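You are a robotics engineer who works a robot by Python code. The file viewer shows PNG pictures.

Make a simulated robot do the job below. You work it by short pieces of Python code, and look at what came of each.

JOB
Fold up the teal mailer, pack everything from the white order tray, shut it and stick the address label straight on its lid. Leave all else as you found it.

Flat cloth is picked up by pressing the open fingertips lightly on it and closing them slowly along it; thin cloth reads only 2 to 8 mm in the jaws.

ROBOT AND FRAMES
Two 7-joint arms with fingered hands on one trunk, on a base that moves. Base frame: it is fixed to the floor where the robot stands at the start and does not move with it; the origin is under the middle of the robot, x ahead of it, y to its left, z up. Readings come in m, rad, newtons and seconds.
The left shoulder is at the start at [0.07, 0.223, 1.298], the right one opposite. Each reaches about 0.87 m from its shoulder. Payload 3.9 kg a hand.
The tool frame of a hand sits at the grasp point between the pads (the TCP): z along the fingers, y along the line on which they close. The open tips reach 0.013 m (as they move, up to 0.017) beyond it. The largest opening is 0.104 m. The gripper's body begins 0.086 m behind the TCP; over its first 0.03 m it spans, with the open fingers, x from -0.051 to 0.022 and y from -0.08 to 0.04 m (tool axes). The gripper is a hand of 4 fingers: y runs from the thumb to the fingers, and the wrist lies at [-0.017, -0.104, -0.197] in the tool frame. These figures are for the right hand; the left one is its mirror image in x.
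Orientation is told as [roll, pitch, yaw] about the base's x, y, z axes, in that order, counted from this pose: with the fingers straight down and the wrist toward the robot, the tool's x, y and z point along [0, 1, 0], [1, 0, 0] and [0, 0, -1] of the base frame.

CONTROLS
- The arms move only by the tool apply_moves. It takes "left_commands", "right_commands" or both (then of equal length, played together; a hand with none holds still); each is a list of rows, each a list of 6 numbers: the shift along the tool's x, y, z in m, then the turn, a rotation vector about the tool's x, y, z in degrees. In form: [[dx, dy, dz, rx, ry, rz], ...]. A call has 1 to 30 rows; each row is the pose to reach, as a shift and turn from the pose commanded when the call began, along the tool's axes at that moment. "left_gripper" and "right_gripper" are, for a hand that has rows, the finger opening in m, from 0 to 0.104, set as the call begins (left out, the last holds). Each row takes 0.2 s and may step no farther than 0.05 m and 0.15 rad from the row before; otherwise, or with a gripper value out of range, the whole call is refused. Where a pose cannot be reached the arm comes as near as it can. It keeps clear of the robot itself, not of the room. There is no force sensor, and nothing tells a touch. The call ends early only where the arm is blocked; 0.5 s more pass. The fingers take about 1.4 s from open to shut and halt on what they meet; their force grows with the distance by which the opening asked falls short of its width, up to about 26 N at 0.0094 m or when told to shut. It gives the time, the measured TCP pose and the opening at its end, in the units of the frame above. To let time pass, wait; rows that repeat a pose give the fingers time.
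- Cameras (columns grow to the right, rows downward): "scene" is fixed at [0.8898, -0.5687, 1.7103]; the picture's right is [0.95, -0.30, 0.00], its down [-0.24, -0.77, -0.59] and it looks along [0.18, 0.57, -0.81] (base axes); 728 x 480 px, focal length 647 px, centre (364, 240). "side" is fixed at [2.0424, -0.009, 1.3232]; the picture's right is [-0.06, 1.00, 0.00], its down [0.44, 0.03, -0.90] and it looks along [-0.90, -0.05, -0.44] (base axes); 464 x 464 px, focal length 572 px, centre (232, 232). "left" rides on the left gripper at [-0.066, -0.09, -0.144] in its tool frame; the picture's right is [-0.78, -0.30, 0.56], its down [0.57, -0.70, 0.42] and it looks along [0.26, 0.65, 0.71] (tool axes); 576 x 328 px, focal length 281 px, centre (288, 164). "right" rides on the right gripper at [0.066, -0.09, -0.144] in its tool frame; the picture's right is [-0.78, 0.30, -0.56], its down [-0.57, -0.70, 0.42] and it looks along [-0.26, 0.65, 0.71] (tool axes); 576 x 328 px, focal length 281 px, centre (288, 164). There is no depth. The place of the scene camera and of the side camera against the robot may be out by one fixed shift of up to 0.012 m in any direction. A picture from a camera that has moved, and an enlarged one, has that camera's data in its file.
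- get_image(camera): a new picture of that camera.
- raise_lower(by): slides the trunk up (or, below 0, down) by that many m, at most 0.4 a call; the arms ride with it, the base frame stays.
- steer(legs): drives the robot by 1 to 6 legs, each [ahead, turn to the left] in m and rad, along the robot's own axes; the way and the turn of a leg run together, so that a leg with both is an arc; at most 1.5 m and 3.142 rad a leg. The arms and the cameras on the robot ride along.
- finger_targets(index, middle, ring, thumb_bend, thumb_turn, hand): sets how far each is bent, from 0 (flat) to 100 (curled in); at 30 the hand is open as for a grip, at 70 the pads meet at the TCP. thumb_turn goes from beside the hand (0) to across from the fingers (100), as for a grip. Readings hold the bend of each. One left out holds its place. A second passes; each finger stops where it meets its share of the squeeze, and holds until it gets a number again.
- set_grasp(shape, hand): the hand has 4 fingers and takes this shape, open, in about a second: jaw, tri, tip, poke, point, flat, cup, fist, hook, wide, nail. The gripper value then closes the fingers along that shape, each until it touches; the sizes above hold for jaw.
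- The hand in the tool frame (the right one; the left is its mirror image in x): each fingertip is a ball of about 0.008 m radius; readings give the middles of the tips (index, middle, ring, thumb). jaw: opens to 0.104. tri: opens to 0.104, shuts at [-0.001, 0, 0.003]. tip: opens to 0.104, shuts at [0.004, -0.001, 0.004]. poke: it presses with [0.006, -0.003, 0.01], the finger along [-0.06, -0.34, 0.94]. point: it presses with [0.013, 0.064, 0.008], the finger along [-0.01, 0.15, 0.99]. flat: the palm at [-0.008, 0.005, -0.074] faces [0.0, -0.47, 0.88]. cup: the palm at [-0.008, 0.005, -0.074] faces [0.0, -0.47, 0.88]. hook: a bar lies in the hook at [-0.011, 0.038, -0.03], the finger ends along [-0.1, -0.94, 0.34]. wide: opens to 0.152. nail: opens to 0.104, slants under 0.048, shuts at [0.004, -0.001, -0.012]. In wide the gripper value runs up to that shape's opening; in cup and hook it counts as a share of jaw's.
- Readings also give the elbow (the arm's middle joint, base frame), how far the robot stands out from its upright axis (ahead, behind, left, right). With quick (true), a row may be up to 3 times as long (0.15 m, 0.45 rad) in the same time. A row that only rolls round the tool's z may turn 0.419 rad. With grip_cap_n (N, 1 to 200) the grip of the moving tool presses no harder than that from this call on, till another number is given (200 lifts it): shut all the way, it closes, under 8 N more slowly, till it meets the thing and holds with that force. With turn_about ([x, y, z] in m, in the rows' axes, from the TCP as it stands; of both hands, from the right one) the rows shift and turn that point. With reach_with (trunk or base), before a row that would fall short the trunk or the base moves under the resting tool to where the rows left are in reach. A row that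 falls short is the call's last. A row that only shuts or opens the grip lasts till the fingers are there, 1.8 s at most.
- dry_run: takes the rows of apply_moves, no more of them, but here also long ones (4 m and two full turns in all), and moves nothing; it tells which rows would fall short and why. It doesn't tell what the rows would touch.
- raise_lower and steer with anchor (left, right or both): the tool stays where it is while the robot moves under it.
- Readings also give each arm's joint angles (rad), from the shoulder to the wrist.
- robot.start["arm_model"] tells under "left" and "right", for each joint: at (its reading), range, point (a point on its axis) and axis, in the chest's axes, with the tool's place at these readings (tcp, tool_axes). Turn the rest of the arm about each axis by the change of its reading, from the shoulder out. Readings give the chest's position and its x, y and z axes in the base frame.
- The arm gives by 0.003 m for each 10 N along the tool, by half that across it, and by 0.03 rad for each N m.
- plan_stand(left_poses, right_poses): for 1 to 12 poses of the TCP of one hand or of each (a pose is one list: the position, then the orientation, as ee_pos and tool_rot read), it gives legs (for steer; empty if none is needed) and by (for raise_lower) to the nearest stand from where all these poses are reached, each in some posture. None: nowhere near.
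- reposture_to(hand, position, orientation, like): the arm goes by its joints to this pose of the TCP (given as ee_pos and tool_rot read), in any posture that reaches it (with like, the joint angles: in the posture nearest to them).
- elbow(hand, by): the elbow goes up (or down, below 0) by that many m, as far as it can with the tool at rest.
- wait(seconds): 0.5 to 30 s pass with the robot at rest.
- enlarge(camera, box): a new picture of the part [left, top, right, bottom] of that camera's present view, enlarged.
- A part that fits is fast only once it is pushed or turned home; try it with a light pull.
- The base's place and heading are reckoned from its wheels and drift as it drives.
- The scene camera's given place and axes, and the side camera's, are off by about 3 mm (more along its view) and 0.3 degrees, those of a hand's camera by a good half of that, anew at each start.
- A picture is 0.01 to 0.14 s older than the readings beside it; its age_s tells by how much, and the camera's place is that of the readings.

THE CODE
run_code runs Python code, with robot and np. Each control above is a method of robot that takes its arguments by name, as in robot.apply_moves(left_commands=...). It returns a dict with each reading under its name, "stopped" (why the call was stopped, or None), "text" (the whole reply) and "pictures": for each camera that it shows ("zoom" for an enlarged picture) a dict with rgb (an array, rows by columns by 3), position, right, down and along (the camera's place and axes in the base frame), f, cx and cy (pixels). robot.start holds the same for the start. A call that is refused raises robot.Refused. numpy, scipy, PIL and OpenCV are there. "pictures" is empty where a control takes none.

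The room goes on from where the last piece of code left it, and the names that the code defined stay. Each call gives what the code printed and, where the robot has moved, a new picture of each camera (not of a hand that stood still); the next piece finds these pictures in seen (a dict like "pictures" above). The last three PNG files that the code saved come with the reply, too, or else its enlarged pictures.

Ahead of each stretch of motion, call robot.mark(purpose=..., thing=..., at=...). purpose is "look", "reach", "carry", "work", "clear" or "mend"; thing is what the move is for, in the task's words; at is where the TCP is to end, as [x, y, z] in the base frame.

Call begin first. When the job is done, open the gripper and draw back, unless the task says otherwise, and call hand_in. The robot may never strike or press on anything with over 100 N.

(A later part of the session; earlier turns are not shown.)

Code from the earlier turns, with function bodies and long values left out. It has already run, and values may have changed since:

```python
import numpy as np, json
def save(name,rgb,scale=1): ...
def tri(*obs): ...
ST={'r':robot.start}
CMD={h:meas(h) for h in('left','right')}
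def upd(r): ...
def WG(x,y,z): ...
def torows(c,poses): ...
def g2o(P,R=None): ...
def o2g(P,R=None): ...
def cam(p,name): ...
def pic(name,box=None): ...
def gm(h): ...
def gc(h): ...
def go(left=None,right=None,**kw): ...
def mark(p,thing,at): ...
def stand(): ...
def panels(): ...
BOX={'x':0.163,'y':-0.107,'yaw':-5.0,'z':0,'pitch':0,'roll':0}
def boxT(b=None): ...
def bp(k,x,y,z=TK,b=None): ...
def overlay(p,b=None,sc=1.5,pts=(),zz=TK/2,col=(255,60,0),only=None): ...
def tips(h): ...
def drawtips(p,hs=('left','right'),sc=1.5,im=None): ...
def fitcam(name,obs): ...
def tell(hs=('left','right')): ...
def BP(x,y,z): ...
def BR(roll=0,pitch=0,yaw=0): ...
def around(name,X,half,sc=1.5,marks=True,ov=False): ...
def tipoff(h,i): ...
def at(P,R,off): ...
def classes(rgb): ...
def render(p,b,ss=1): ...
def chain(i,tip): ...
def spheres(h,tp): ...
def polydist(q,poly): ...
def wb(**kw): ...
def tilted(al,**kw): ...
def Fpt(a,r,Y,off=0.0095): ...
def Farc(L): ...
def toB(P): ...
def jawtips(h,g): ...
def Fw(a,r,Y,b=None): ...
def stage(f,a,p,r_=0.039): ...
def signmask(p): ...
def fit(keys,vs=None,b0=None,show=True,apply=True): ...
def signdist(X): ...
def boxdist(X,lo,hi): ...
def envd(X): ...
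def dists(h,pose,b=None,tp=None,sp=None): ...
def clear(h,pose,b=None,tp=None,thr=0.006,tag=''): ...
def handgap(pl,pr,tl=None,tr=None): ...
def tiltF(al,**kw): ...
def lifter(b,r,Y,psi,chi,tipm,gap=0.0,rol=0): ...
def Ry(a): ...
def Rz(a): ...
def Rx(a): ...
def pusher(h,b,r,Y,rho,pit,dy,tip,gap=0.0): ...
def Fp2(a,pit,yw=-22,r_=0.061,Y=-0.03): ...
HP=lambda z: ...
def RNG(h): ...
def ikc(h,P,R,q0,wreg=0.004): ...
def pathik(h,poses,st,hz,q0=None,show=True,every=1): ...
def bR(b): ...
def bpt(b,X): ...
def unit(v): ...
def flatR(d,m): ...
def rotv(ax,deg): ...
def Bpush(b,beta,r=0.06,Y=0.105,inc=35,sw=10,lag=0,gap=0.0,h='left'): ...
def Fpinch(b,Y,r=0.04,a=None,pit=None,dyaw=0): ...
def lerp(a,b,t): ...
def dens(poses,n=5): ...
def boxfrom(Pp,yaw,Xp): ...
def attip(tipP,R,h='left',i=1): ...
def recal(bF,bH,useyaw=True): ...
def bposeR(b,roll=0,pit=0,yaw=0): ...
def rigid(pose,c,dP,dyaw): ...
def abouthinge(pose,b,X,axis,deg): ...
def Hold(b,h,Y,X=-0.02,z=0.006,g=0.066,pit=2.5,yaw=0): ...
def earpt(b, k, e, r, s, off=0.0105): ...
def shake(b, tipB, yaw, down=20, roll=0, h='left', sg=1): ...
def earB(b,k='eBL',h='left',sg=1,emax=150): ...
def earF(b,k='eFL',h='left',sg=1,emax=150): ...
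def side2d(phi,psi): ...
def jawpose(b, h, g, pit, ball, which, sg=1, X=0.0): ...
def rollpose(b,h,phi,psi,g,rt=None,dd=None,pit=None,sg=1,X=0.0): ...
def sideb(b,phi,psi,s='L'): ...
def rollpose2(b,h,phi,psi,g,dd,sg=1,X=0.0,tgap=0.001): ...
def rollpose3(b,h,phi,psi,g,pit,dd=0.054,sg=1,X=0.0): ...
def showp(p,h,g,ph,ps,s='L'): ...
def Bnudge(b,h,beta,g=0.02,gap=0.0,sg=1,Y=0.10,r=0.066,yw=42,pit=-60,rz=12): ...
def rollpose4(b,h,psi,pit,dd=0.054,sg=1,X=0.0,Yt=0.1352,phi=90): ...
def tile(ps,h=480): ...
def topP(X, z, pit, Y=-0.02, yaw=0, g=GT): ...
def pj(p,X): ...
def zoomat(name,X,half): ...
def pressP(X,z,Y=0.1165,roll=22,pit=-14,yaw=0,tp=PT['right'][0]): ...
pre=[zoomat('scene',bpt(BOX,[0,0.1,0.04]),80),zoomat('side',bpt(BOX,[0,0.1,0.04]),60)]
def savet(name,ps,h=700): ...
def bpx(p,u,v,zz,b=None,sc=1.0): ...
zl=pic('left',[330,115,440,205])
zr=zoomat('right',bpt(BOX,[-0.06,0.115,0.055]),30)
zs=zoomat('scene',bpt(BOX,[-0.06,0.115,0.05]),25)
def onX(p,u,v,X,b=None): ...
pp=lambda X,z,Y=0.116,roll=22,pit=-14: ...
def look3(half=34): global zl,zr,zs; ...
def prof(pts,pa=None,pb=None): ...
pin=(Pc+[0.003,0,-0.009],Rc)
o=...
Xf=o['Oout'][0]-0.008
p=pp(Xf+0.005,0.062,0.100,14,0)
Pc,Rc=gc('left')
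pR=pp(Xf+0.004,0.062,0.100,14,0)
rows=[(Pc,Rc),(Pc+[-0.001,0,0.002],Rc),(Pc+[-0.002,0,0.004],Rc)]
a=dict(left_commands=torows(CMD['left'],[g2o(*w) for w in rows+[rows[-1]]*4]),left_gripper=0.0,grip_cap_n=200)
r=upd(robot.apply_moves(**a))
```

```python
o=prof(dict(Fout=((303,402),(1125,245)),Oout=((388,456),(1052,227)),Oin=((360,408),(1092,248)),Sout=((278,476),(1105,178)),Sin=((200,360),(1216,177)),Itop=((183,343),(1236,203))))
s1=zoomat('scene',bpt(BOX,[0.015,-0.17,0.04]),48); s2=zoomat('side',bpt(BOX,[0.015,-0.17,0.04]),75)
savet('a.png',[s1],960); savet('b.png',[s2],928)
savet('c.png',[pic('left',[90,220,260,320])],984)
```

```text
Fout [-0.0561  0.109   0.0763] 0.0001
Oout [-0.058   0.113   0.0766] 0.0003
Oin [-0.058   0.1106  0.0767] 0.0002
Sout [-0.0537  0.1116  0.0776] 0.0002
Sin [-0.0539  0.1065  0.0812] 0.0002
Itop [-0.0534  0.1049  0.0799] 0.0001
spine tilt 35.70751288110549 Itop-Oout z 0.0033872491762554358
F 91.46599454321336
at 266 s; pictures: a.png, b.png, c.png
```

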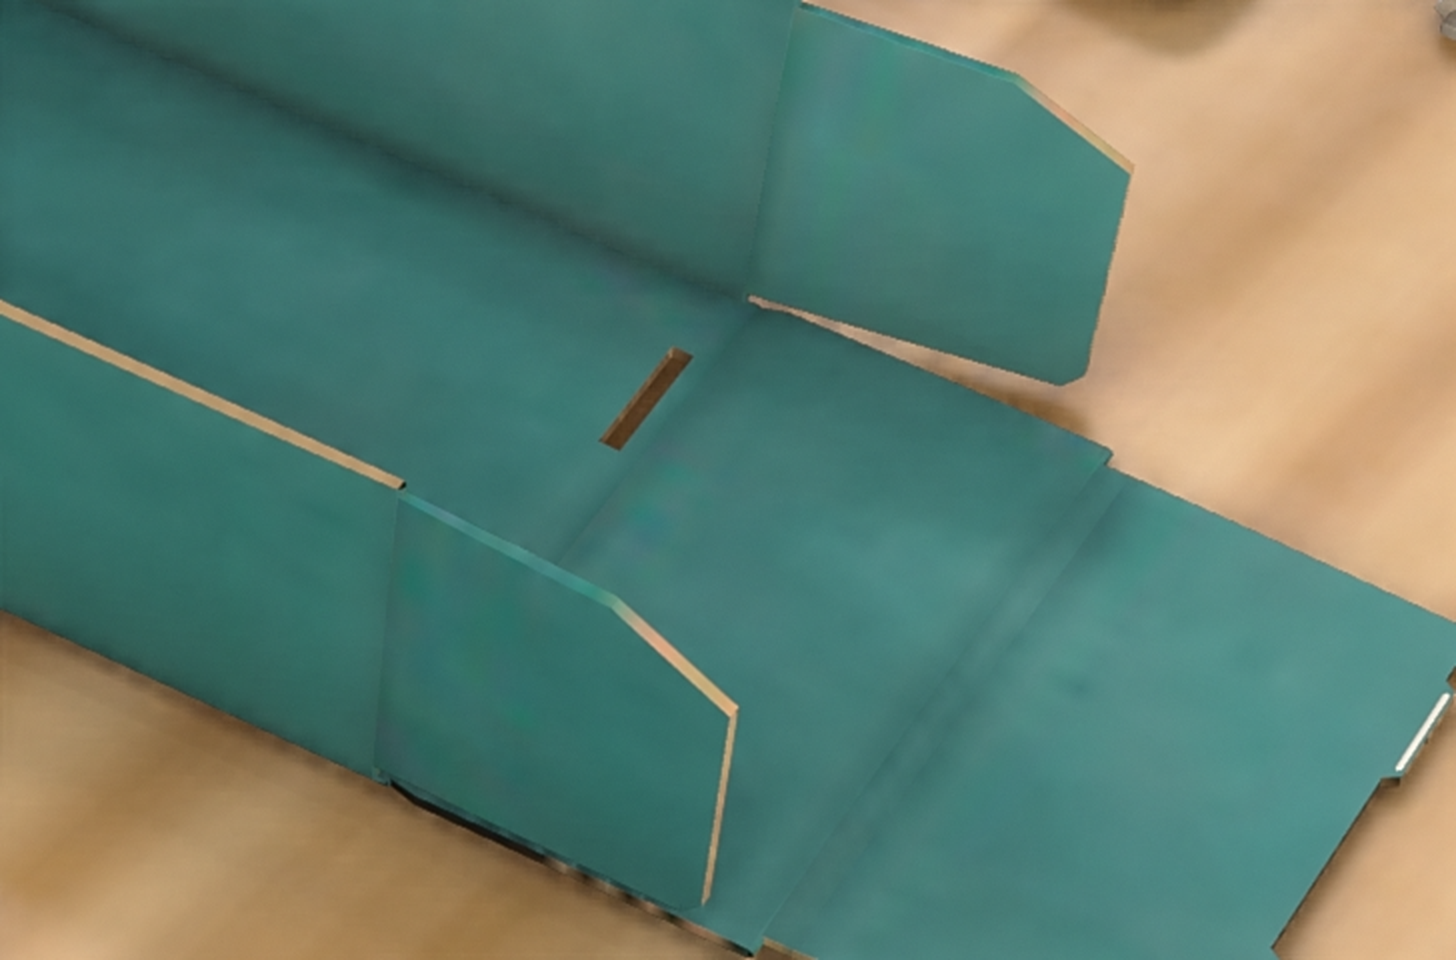

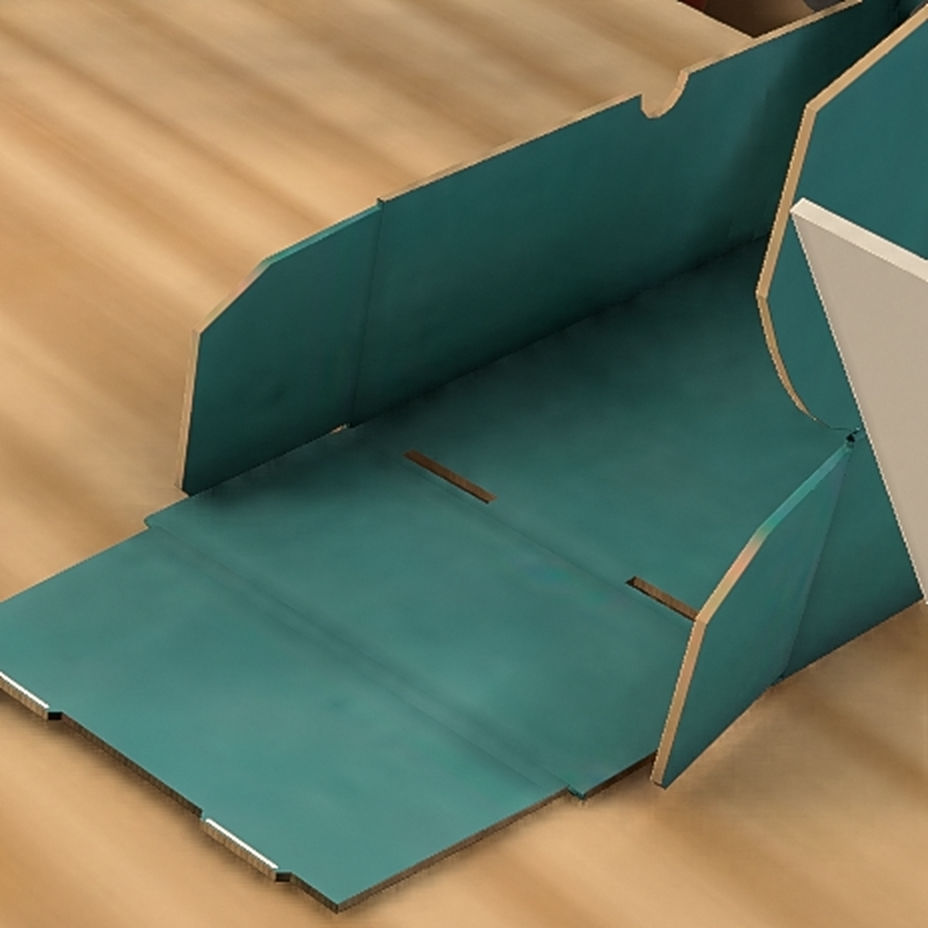

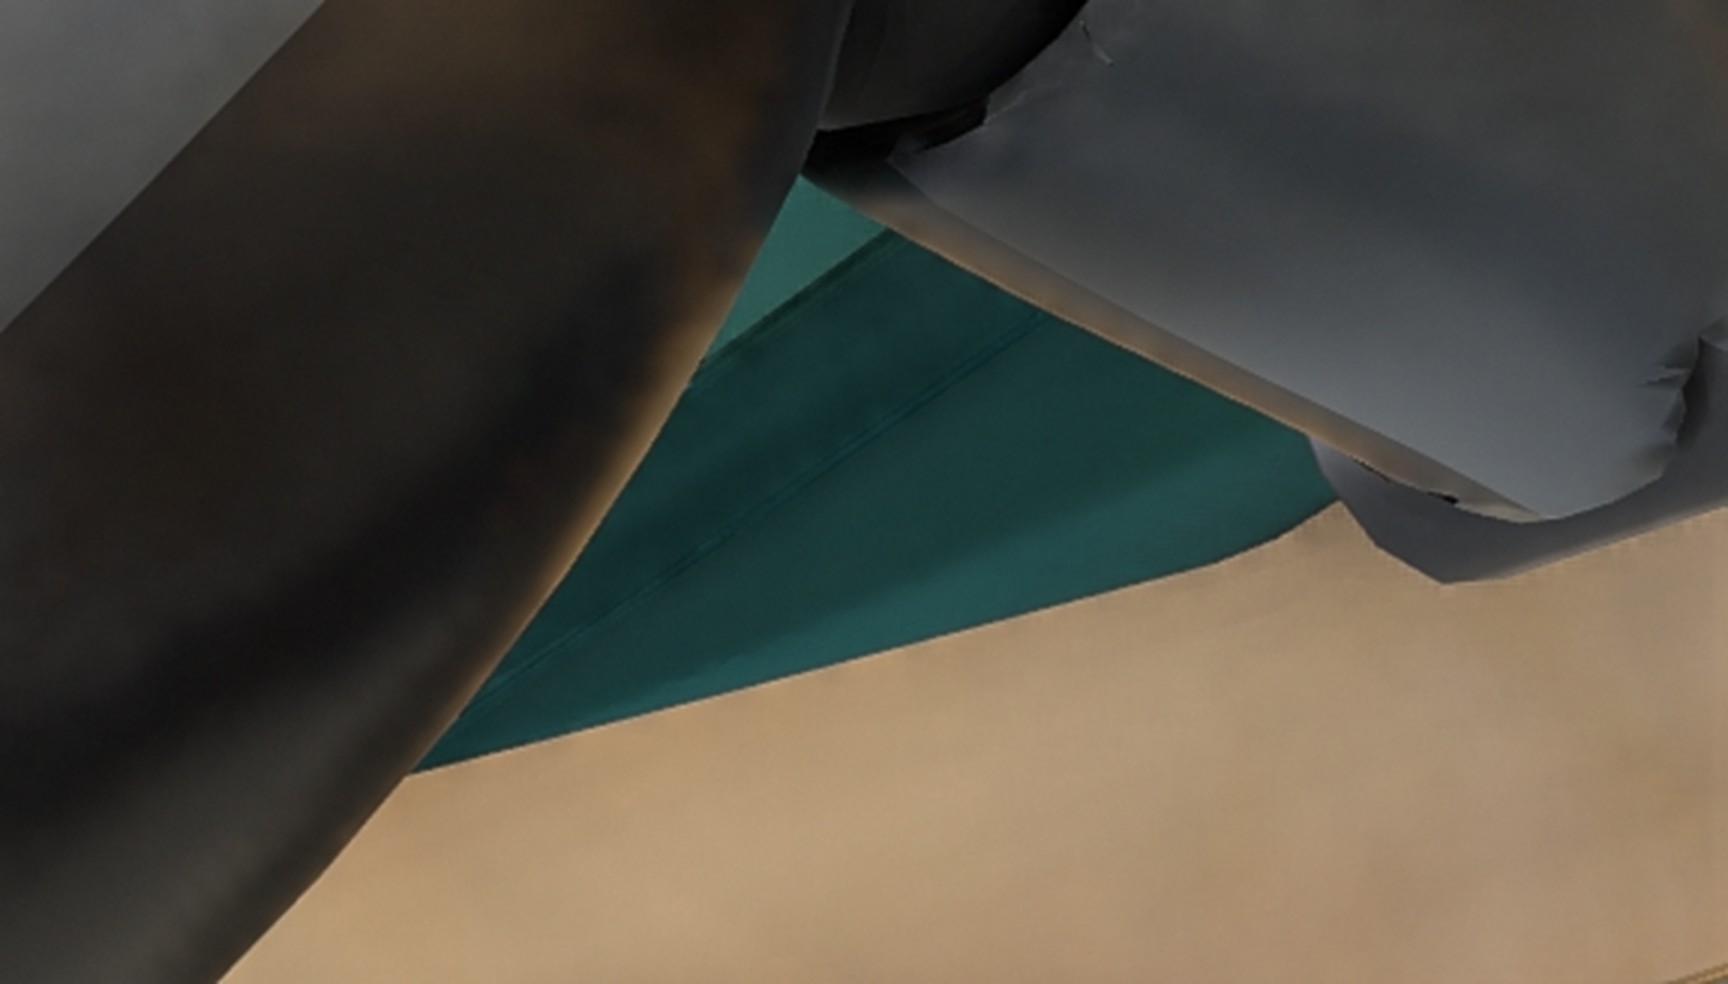

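```python
def tr2(pts,pa=None,pb=None,sa=2,sb=2):
    o={}
    for k,(a,c) in pts.items():
        X,e=tri((pa or s1,a[0]/sa,a[1]/sa),(pb or s2,c[0]/sb,c[1]/sb)); o[k]=toB(X); print(k,np.round(o[k],4),round(e,4))
    return o
o2=tr2(dict(BtipTop=((1129,176),(695,621)),BtipBot=((1085,374),(651,776)),FtipTop=((728,716),(191,331)),FtipBot=((702,903),(177,486)),ocF=((752,950),(146,521)),ocB=((1111,453),(582,794)),slot=((599,440),(635,576)),Ftop=((398,489),(378,200))))
for w,s in (('B',1),('F',-1)):
    d=o2[w+'tipTop']-o2[w+'tipBot']; print(w,90-s*np.degrees(np.arctan2(d[0],d[2])))
d=o2['ocB']-o2['ocF']; print('tilt',np.degrees(np.arctan2(d[2],d[0])),'yaw',np.degrees(np.arctan2(d[1],d[0])))
```

```text
BtipTop [ 0.1087 -0.1999  0.0565] 0.0001
BtipBot [ 0.1034 -0.1999  0.0088] 0.0002
FtipTop [-0.0523 -0.2045  0.0613] 0.0004
FtipBot [-0.0536 -0.2041  0.012 ] 0.0001
ocF [-0.0533 -0.215   0.0053] 0.0001
ocB [ 0.0933 -0.2117  0.0026] 0.0002
slot [ 0.0412 -0.1286  0.0047] 0.0001
Ftop [-0.052  -0.1364  0.0794] 0.0001
B 83.6506381101892
F 91.45833793504845
tilt -1.0537302516417946 yaw 1.2882565398266903
at 266 s; pictures: none, as the robot has not moved
```

```python
for roll in (8,12,16,22):
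    for X in (-0.044,-0.040):
        p=pp(X,0.080,0.1065,roll,-14); print(roll,X,handgap(gm('left'),p))
```

```text
8 -0.044 (0.023, 'th1', 'idxT')
8 -0.04 (0.02, 'th1', 'idxT')
12 -0.044 (0.023, 'th1', 'idxT')
12 -0.04 (0.02, 'th1', 'idxT')
16 -0.044 (0.023, 'th1', 'idxT')
16 -0.04 (0.02, 'th1', 'idxT')
22 -0.044 (0.023, 'th1', 'idxT')
22 -0.04 (0.02, 'th1', 'idxT')
at 266 s; pictures: none, as the robot has not moved
```

```python
pth=[pp(-0.076,0.066,0.100,13,-1),pp(-0.074,0.098,0.104,9,-9),pp(-0.043,0.100,0.1065,6,-14),pp(-0.042,0.088,0.1065,6,-14)]
mark('reach','top of the left side wall',pth[-1][0])
r=go(right=pth,step=0.016)
Pc,Rc=gc('left')
mark('work','top of the left side wall',pp(-0.042,0.078,0.1065,6,-14)[0])
r=go(left=[(Pc+[0,0,-0.006],Rc)],step=0.004,grip_cap_n=15)
tell()
r=go(right=[pp(-0.042,0.077,0.1065,6,-14)],step=0.004)
tell(); print([np.round(toB(t),4) for t in tips('left')],np.round(toB(tips('right')[0]),4),ST['r']['right_fingertips'][0])
def look3(half=34,c=[-0.05,0.11,0.06],lb=[290,105,410,205]):
    global zl,zr,zs
    zl=pic('left',lb); zr=zoomat('right',bpt(BOX,c),half); zs=zoomat('scene',bpt(BOX,c),27)
    savet('a.png',[zl],984); savet('b.png',[zr],984); savet('c.png',[zs],960)
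look3()
```

```text
left P [-0.236  -0.0193  0.8232] rpy [ 0.1 18.6  8.6] err mm [2.2 1.2 2.5] gap 0.0139 bend [67.0, 67.0, 65.0, 67.0, 100.0] q [ 0.55  0.23 -0.72  1.76  0.28 -1.81  1.04] elb [-0.51  0.22  0.92]
right P [-0.2043 -0.1154  0.8741] rpy [  6.5 -13.2  94.8] err mm [1.2 1.6 2.2] gap 0.0 bend [29.0, 100.0, 100.0, 100.0, 87.0] q [ 0.69  0.6  -0.43  1.53  1.65 -1.52 -0.95] elb [-0.48 -0.39  0.99]
t 268.5 chest z 1.1521
left P [-0.2362 -0.0194  0.8231] rpy [ 0.1 18.4  8.7] err mm [2.  1.1 2.4] gap 0.0137 bend [67.0, 67.0, 65.0, 67.0, 100.0] q [ 0.55  0.23 -0.72  1.76  0.28 -1.8   1.04] elb [-0.51  0.22  0.92]
right P [-0.2038 -0.1171  0.8654] rpy [  6.6 -13.9  94.3] err mm [ 1.6 -0.1  4.5] gap 0.0 bend [27.0, 100.0, 100.0, 100.0, 87.0] q [ 0.68  0.59 -0.43  1.51  1.65 -1.51 -0.97] elb [-0.48 -0.38  0.99]
t 269.6 chest z 1.1521
[array([-0.011 ,  0.1041,  0.0149]), array([0.0077, 0.1045, 0.017 ]), array([0.0282, 0.1026, 0.0181]), array([-0.0022,  0.1251,  0.0231])] [-0.0399  0.1046  0.0823] [0.0127, 0.0659, -0.0007]
at 270 s; pictures: scene, right, left, side, a.png, b.png, c.png
```

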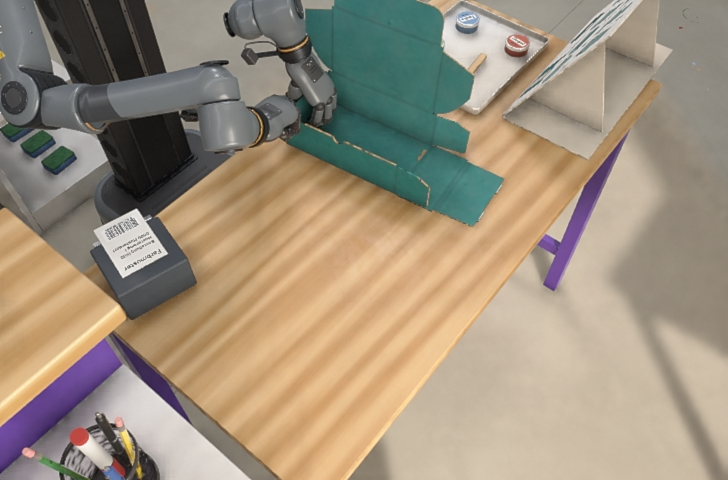

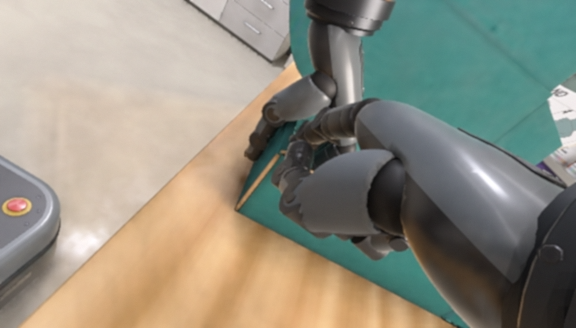

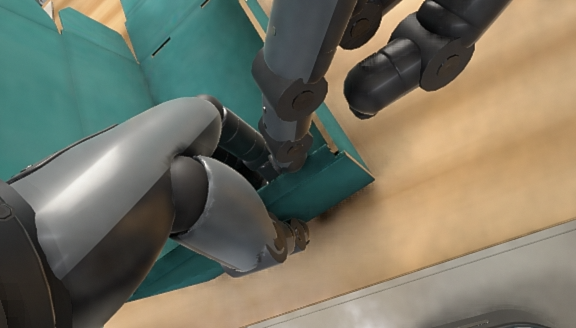

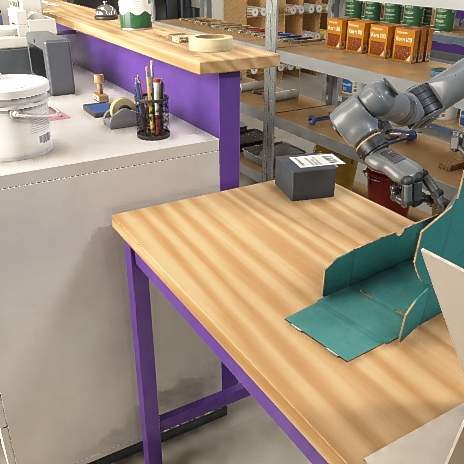

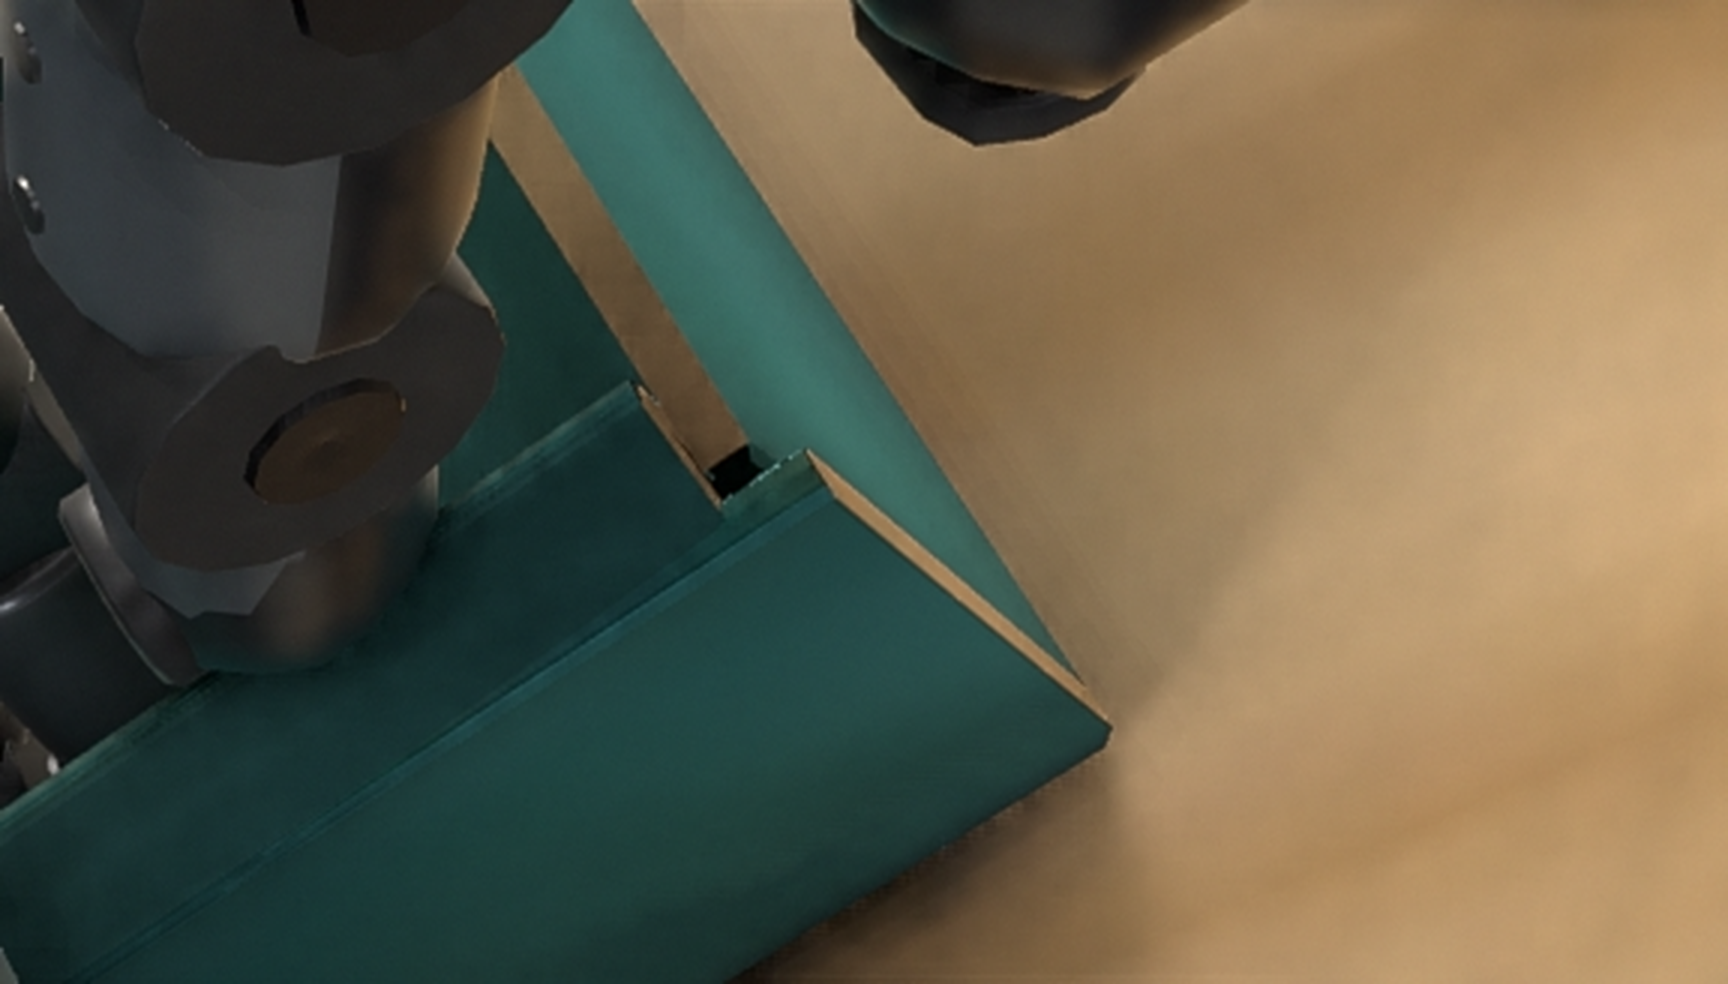

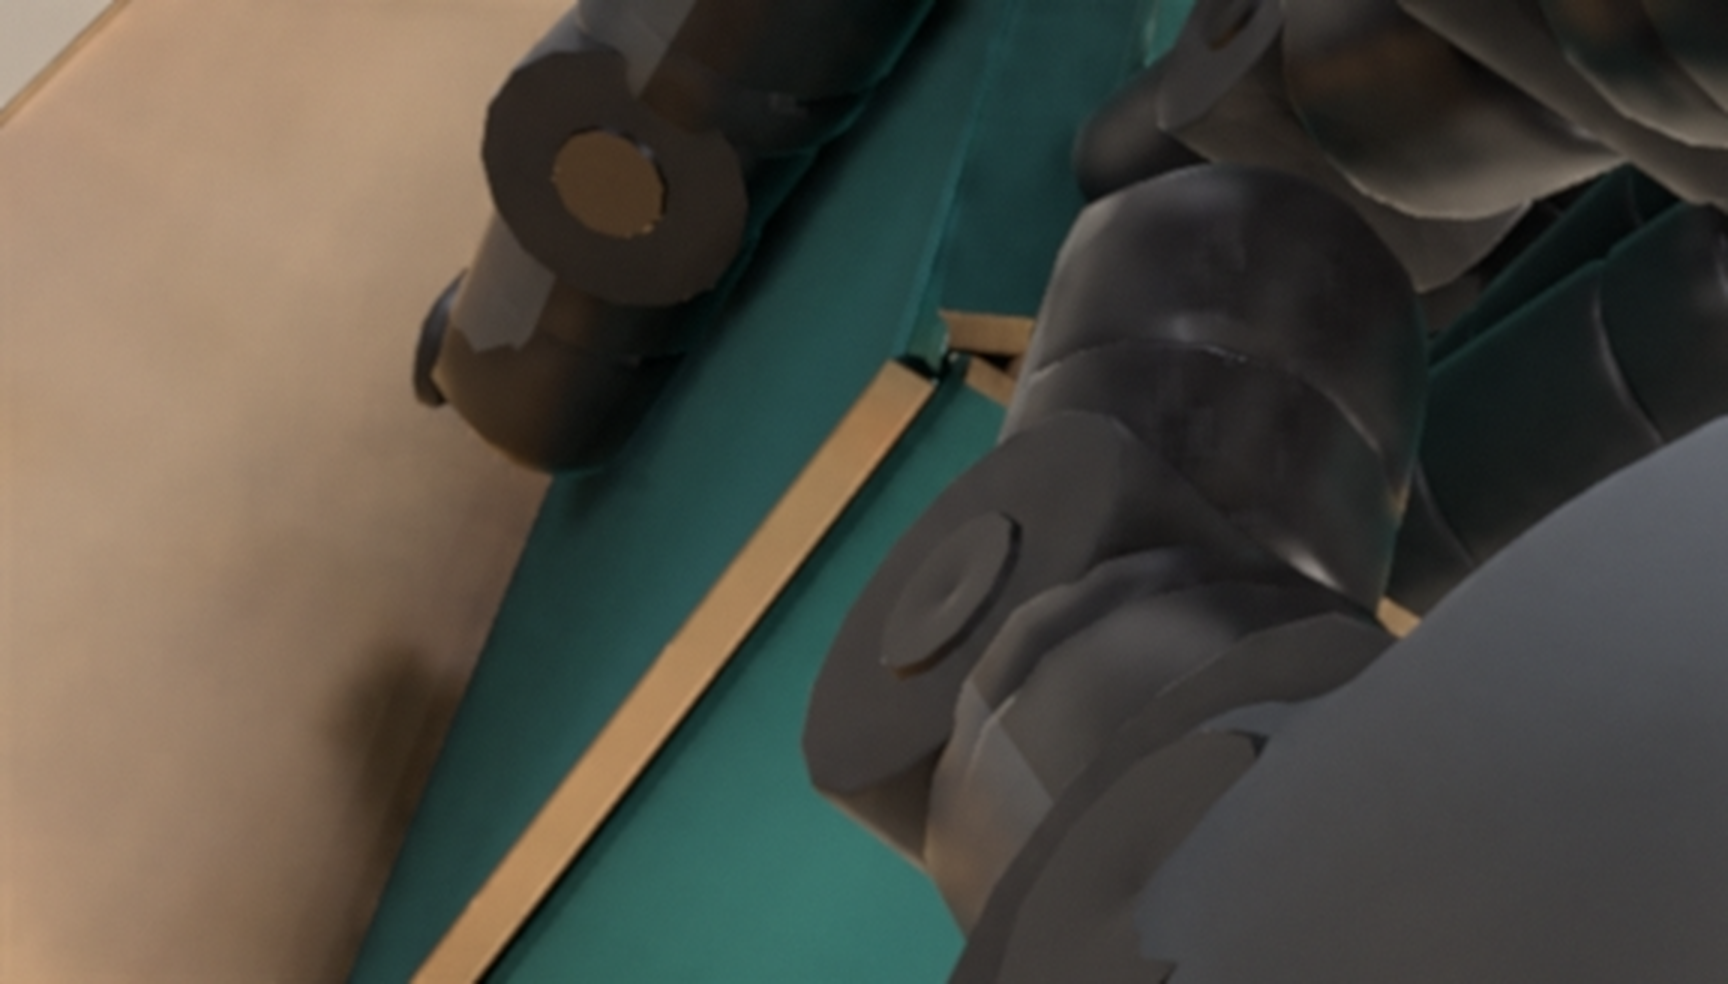

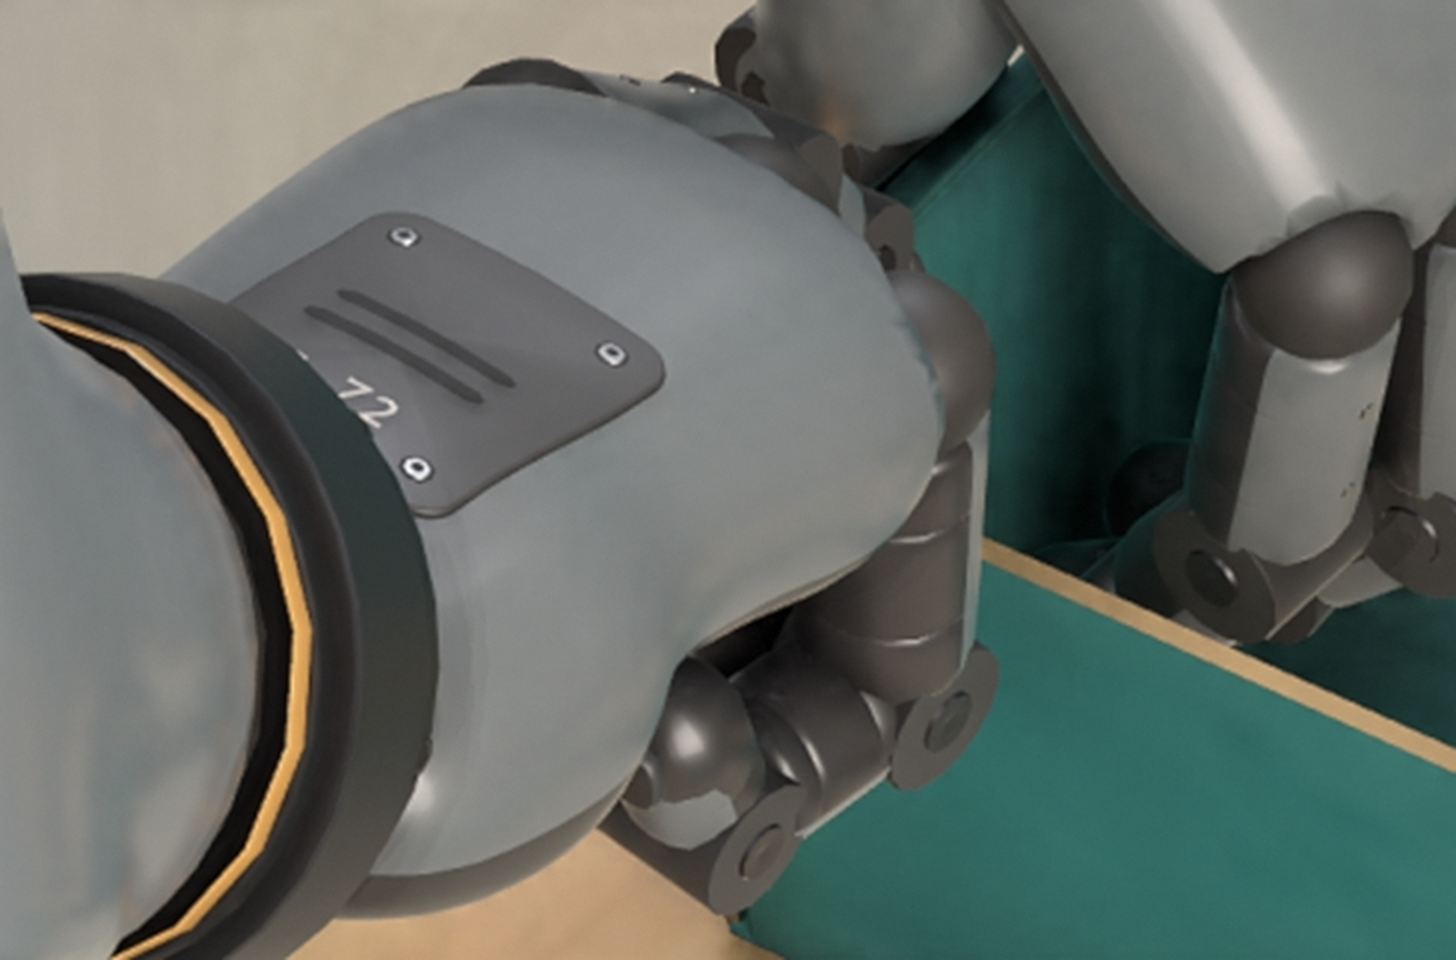

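```python
o=prof(dict(Oout=((835,498),(890,360)),Oin=((807,451),(934,381)),Sout=((722,516),(938,311))))
q=onX(zr,1033/3,319/3,o['Sout'][0]); d=q-o['Sout']; print(q,'tilt',np.degrees(np.arctan2(d[2],-d[1])))
q=onX(zr,412/3,984/3,o['Oout'][0]); d=o['Oout']-q; print(q,'lean in',np.degrees(np.arctan2(-d[1],d[2])))
```

```text
Oout [-0.0596  0.1161  0.0746] 0.0006
Oin [-0.0596  0.1138  0.0749] 0.0006
Sout [-0.0553  0.1147  0.0758] 0.0004
[-0.0553  0.1102  0.0785] tilt 31.12317088714011
[-0.0596  0.1159  0.0207] lean in -0.23307002140598987
at 270 s; pictures: none, as the robot has not moved
```

```python
mark('work','top of the left side wall',pp(-0.043,0.069,0.111,6,-12)[0])
r=go(right=[pp(-0.043,0.086,0.108,6,-13),pp(-0.043,0.086,0.1115,6,-12),pp(-0.043,0.069,0.111,6,-12)],step=0.005)
tell(); print([np.round(toB(t),4) for t in tips('left')],np.round(toB(tips('right')[0]),4),ST['r']['right_fingertips'][0])
look3()
```

```text
left P [-0.2372 -0.0191  0.823 ] rpy [ 0.1 18.4  8.7] err mm [1.  1.5 2.3] gap 0.0136 bend [67.0, 67.0, 65.0, 67.0, 100.0] q [ 0.55  0.23 -0.72  1.76  0.28 -1.8   1.04] elb [-0.51  0.22  0.92]
right P [-0.2066 -0.1197  0.8648] rpy [  6.5 -13.8  94.4] err mm [ 2.9 -0.7  9.7] gap 0.0 bend [26.0, 100.0, 100.0, 100.0, 87.0] q [ 0.67  0.6  -0.42  1.53  1.65 -1.51 -0.96] elb [-0.48 -0.39  0.98]
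t 271.5 chest z 1.1539
[array([-0.0106,  0.105 ,  0.0148]), array([0.0081, 0.1054, 0.0169]), array([0.0287, 0.1035, 0.018 ]), array([-0.0018,  0.126 ,  0.023 ])] [-0.0417  0.108   0.0825] [0.013, 0.0666, -0.0014]
at 271 s; pictures: scene, right, side, a.png, b.png, c.png
```

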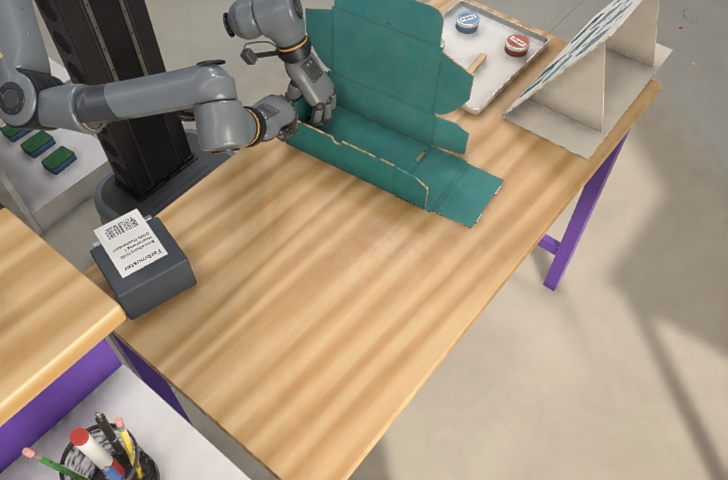

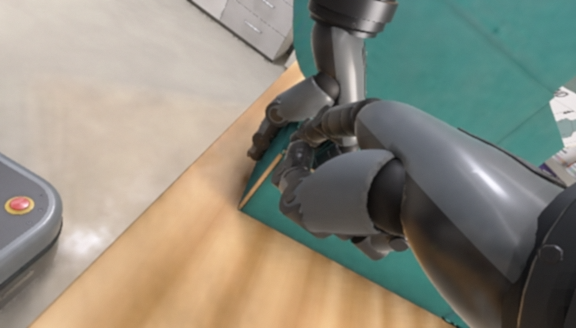

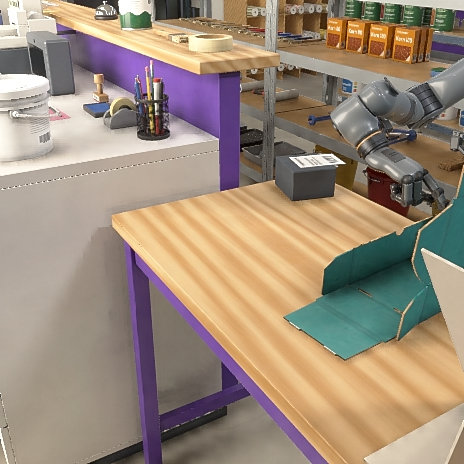

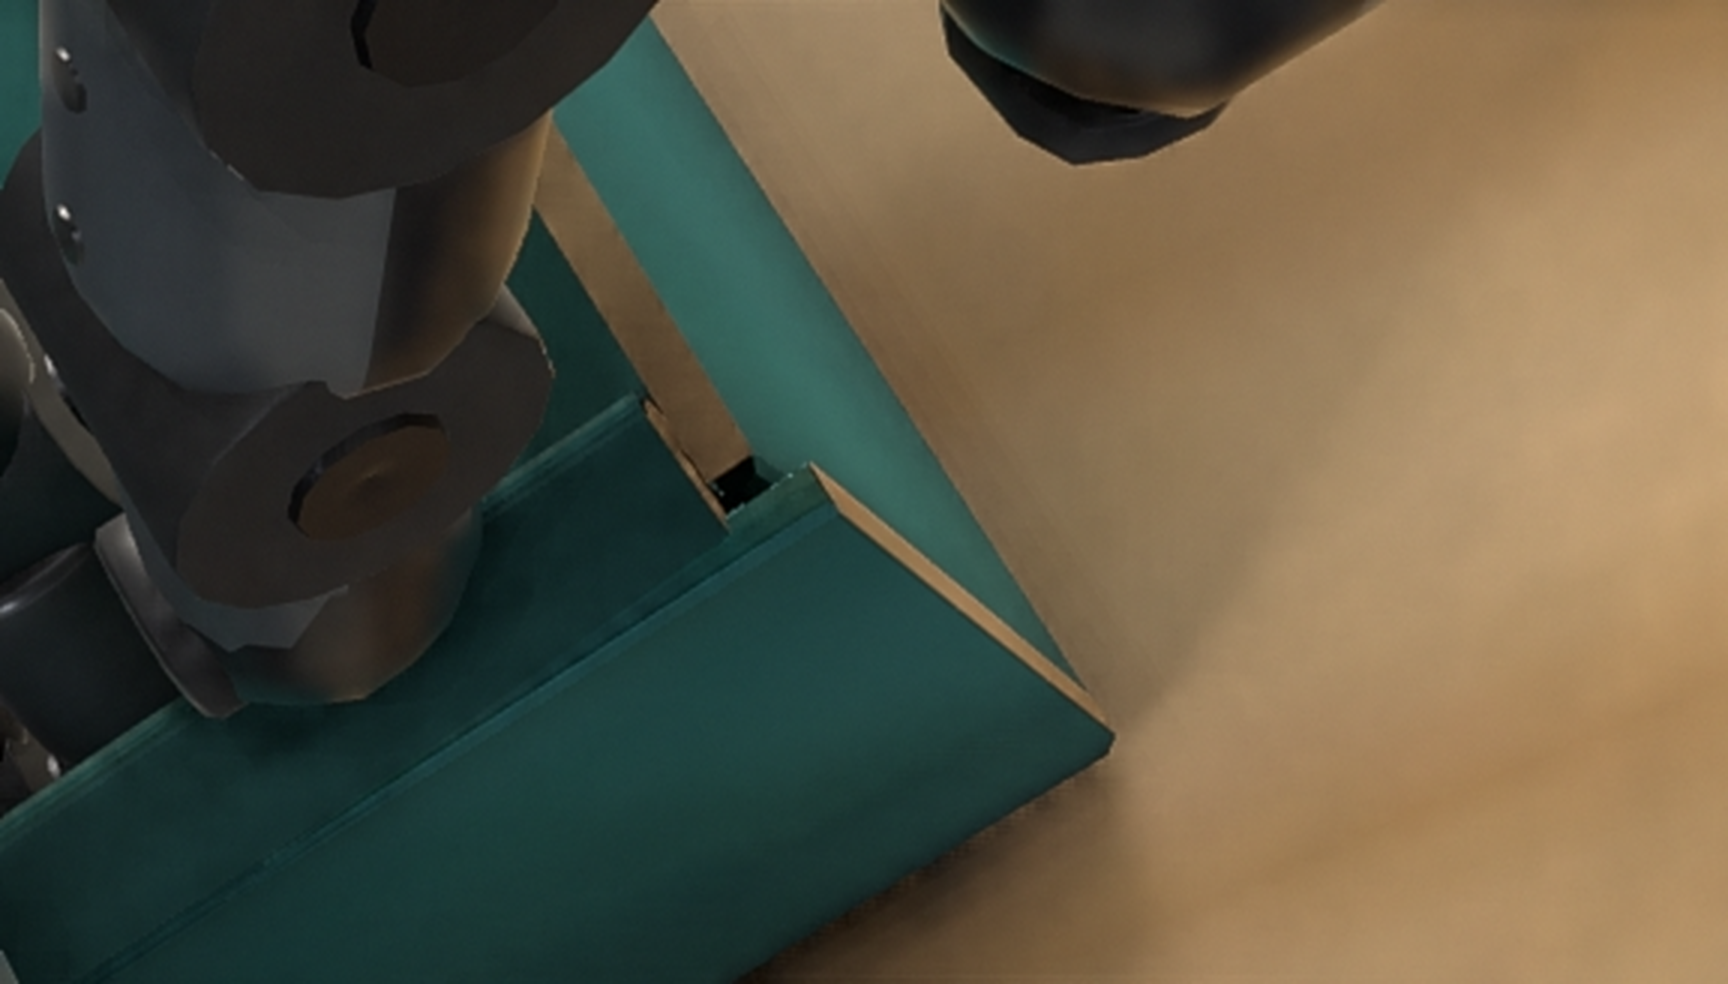

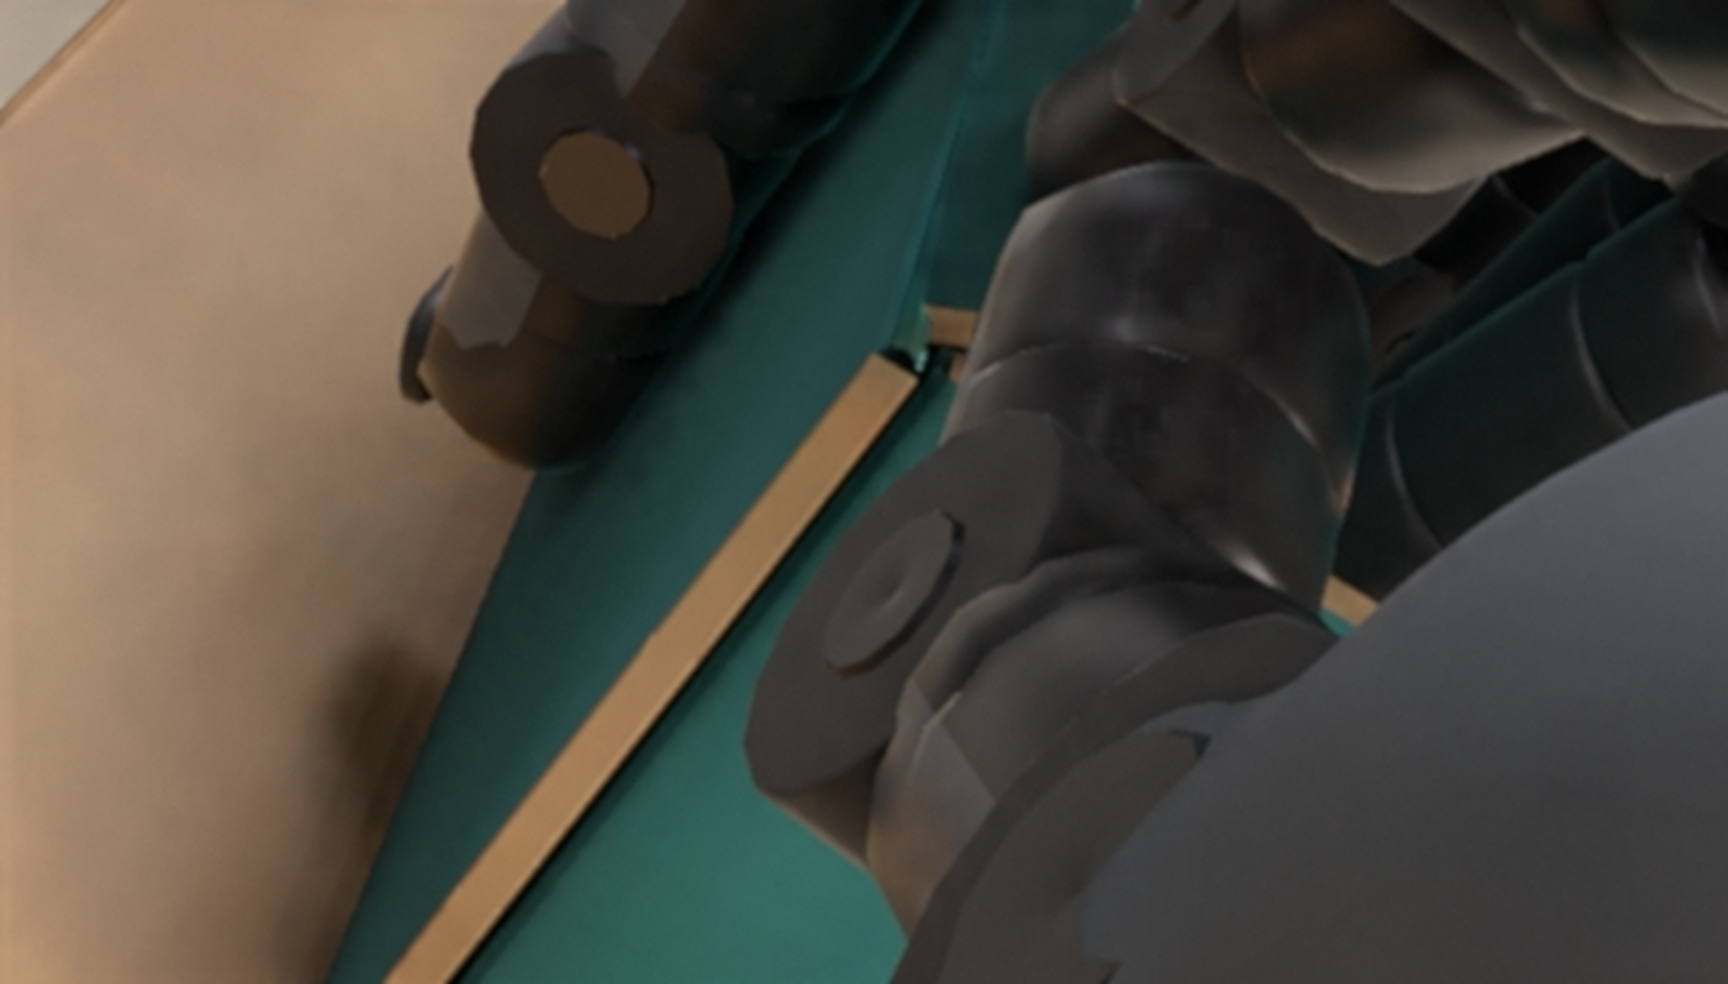

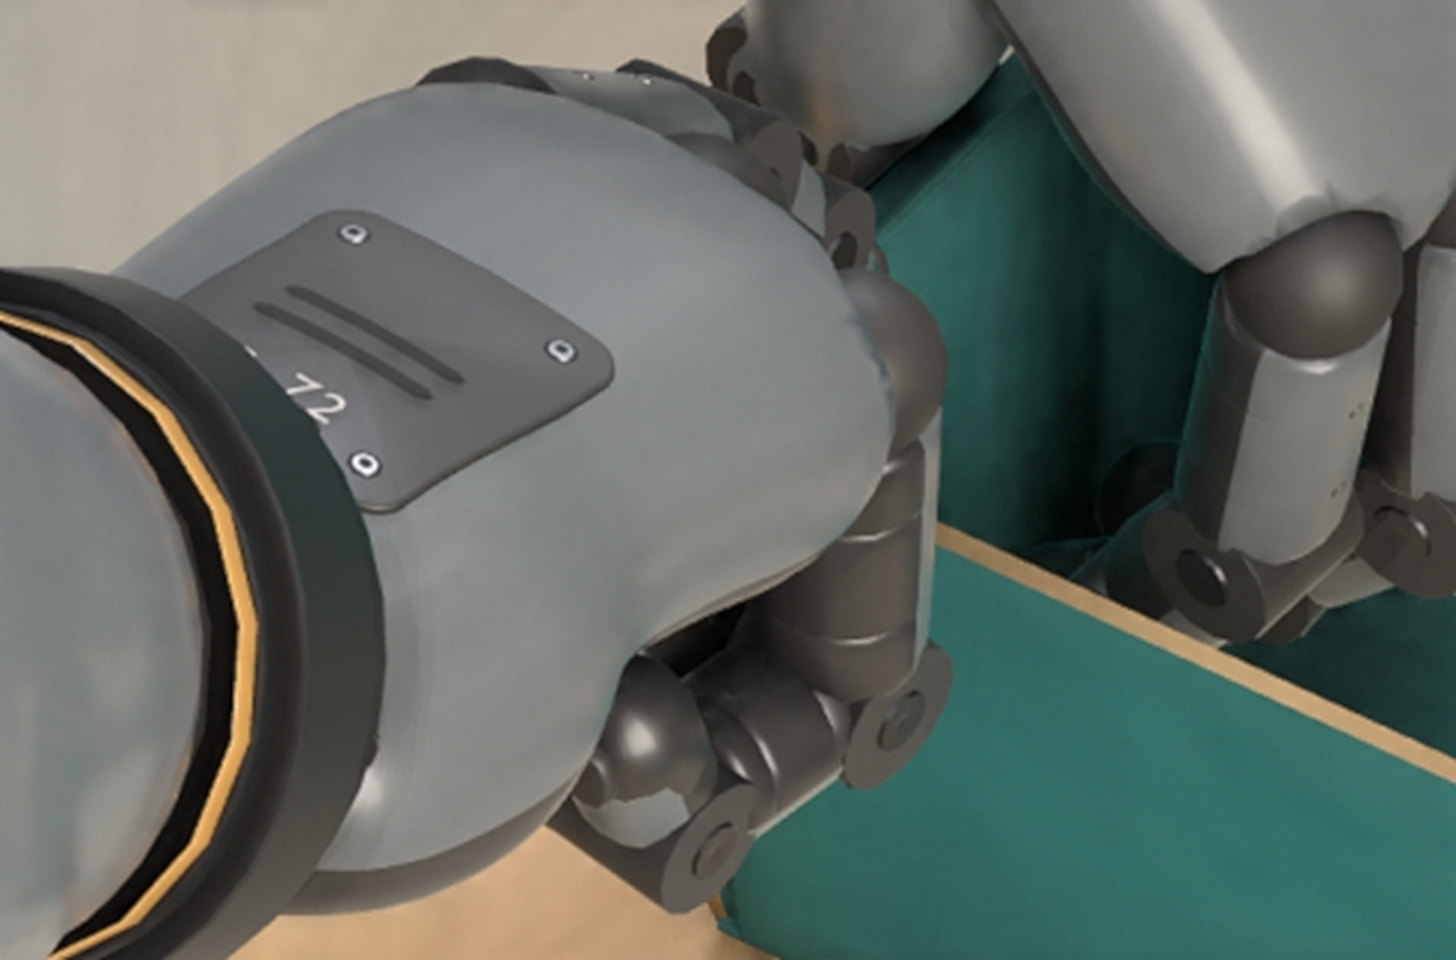

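```python
im=pre[0]['rgb']; print(im.shape)
save('a.png',im[220:290,240:330],14)
s1=zoomat('scene',bpt(BOX,[0.015,-0.17,0.04]),48); s2=zoomat('side',bpt(BOX,[0.015,-0.17,0.04]),75)
savet('b.png',[s1],960); savet('c.png',[s2],928)
o=prof(dict(Oout=((838,511),(875,352)),Oin=((811,463),(920,376)),Sout=((729,534),(922,305))))
q=onX(zr,976/3,312/3,o['Sout'][0]); d=q-o['Sout']; print(q,'tilt',np.degrees(np.arctan2(d[2],-d[1])))
```

```text
(480, 728, 3)
Oout [-0.0593  0.1168  0.0746] 0.0005
Oin [-0.0594  0.1143  0.0748] 0.0006
Sout [-0.055   0.1154  0.0757] 0.0004
[-0.055   0.1126  0.0772] tilt 27.415638518750583
at 271 s; pictures: a.png, b.png, c.png
```

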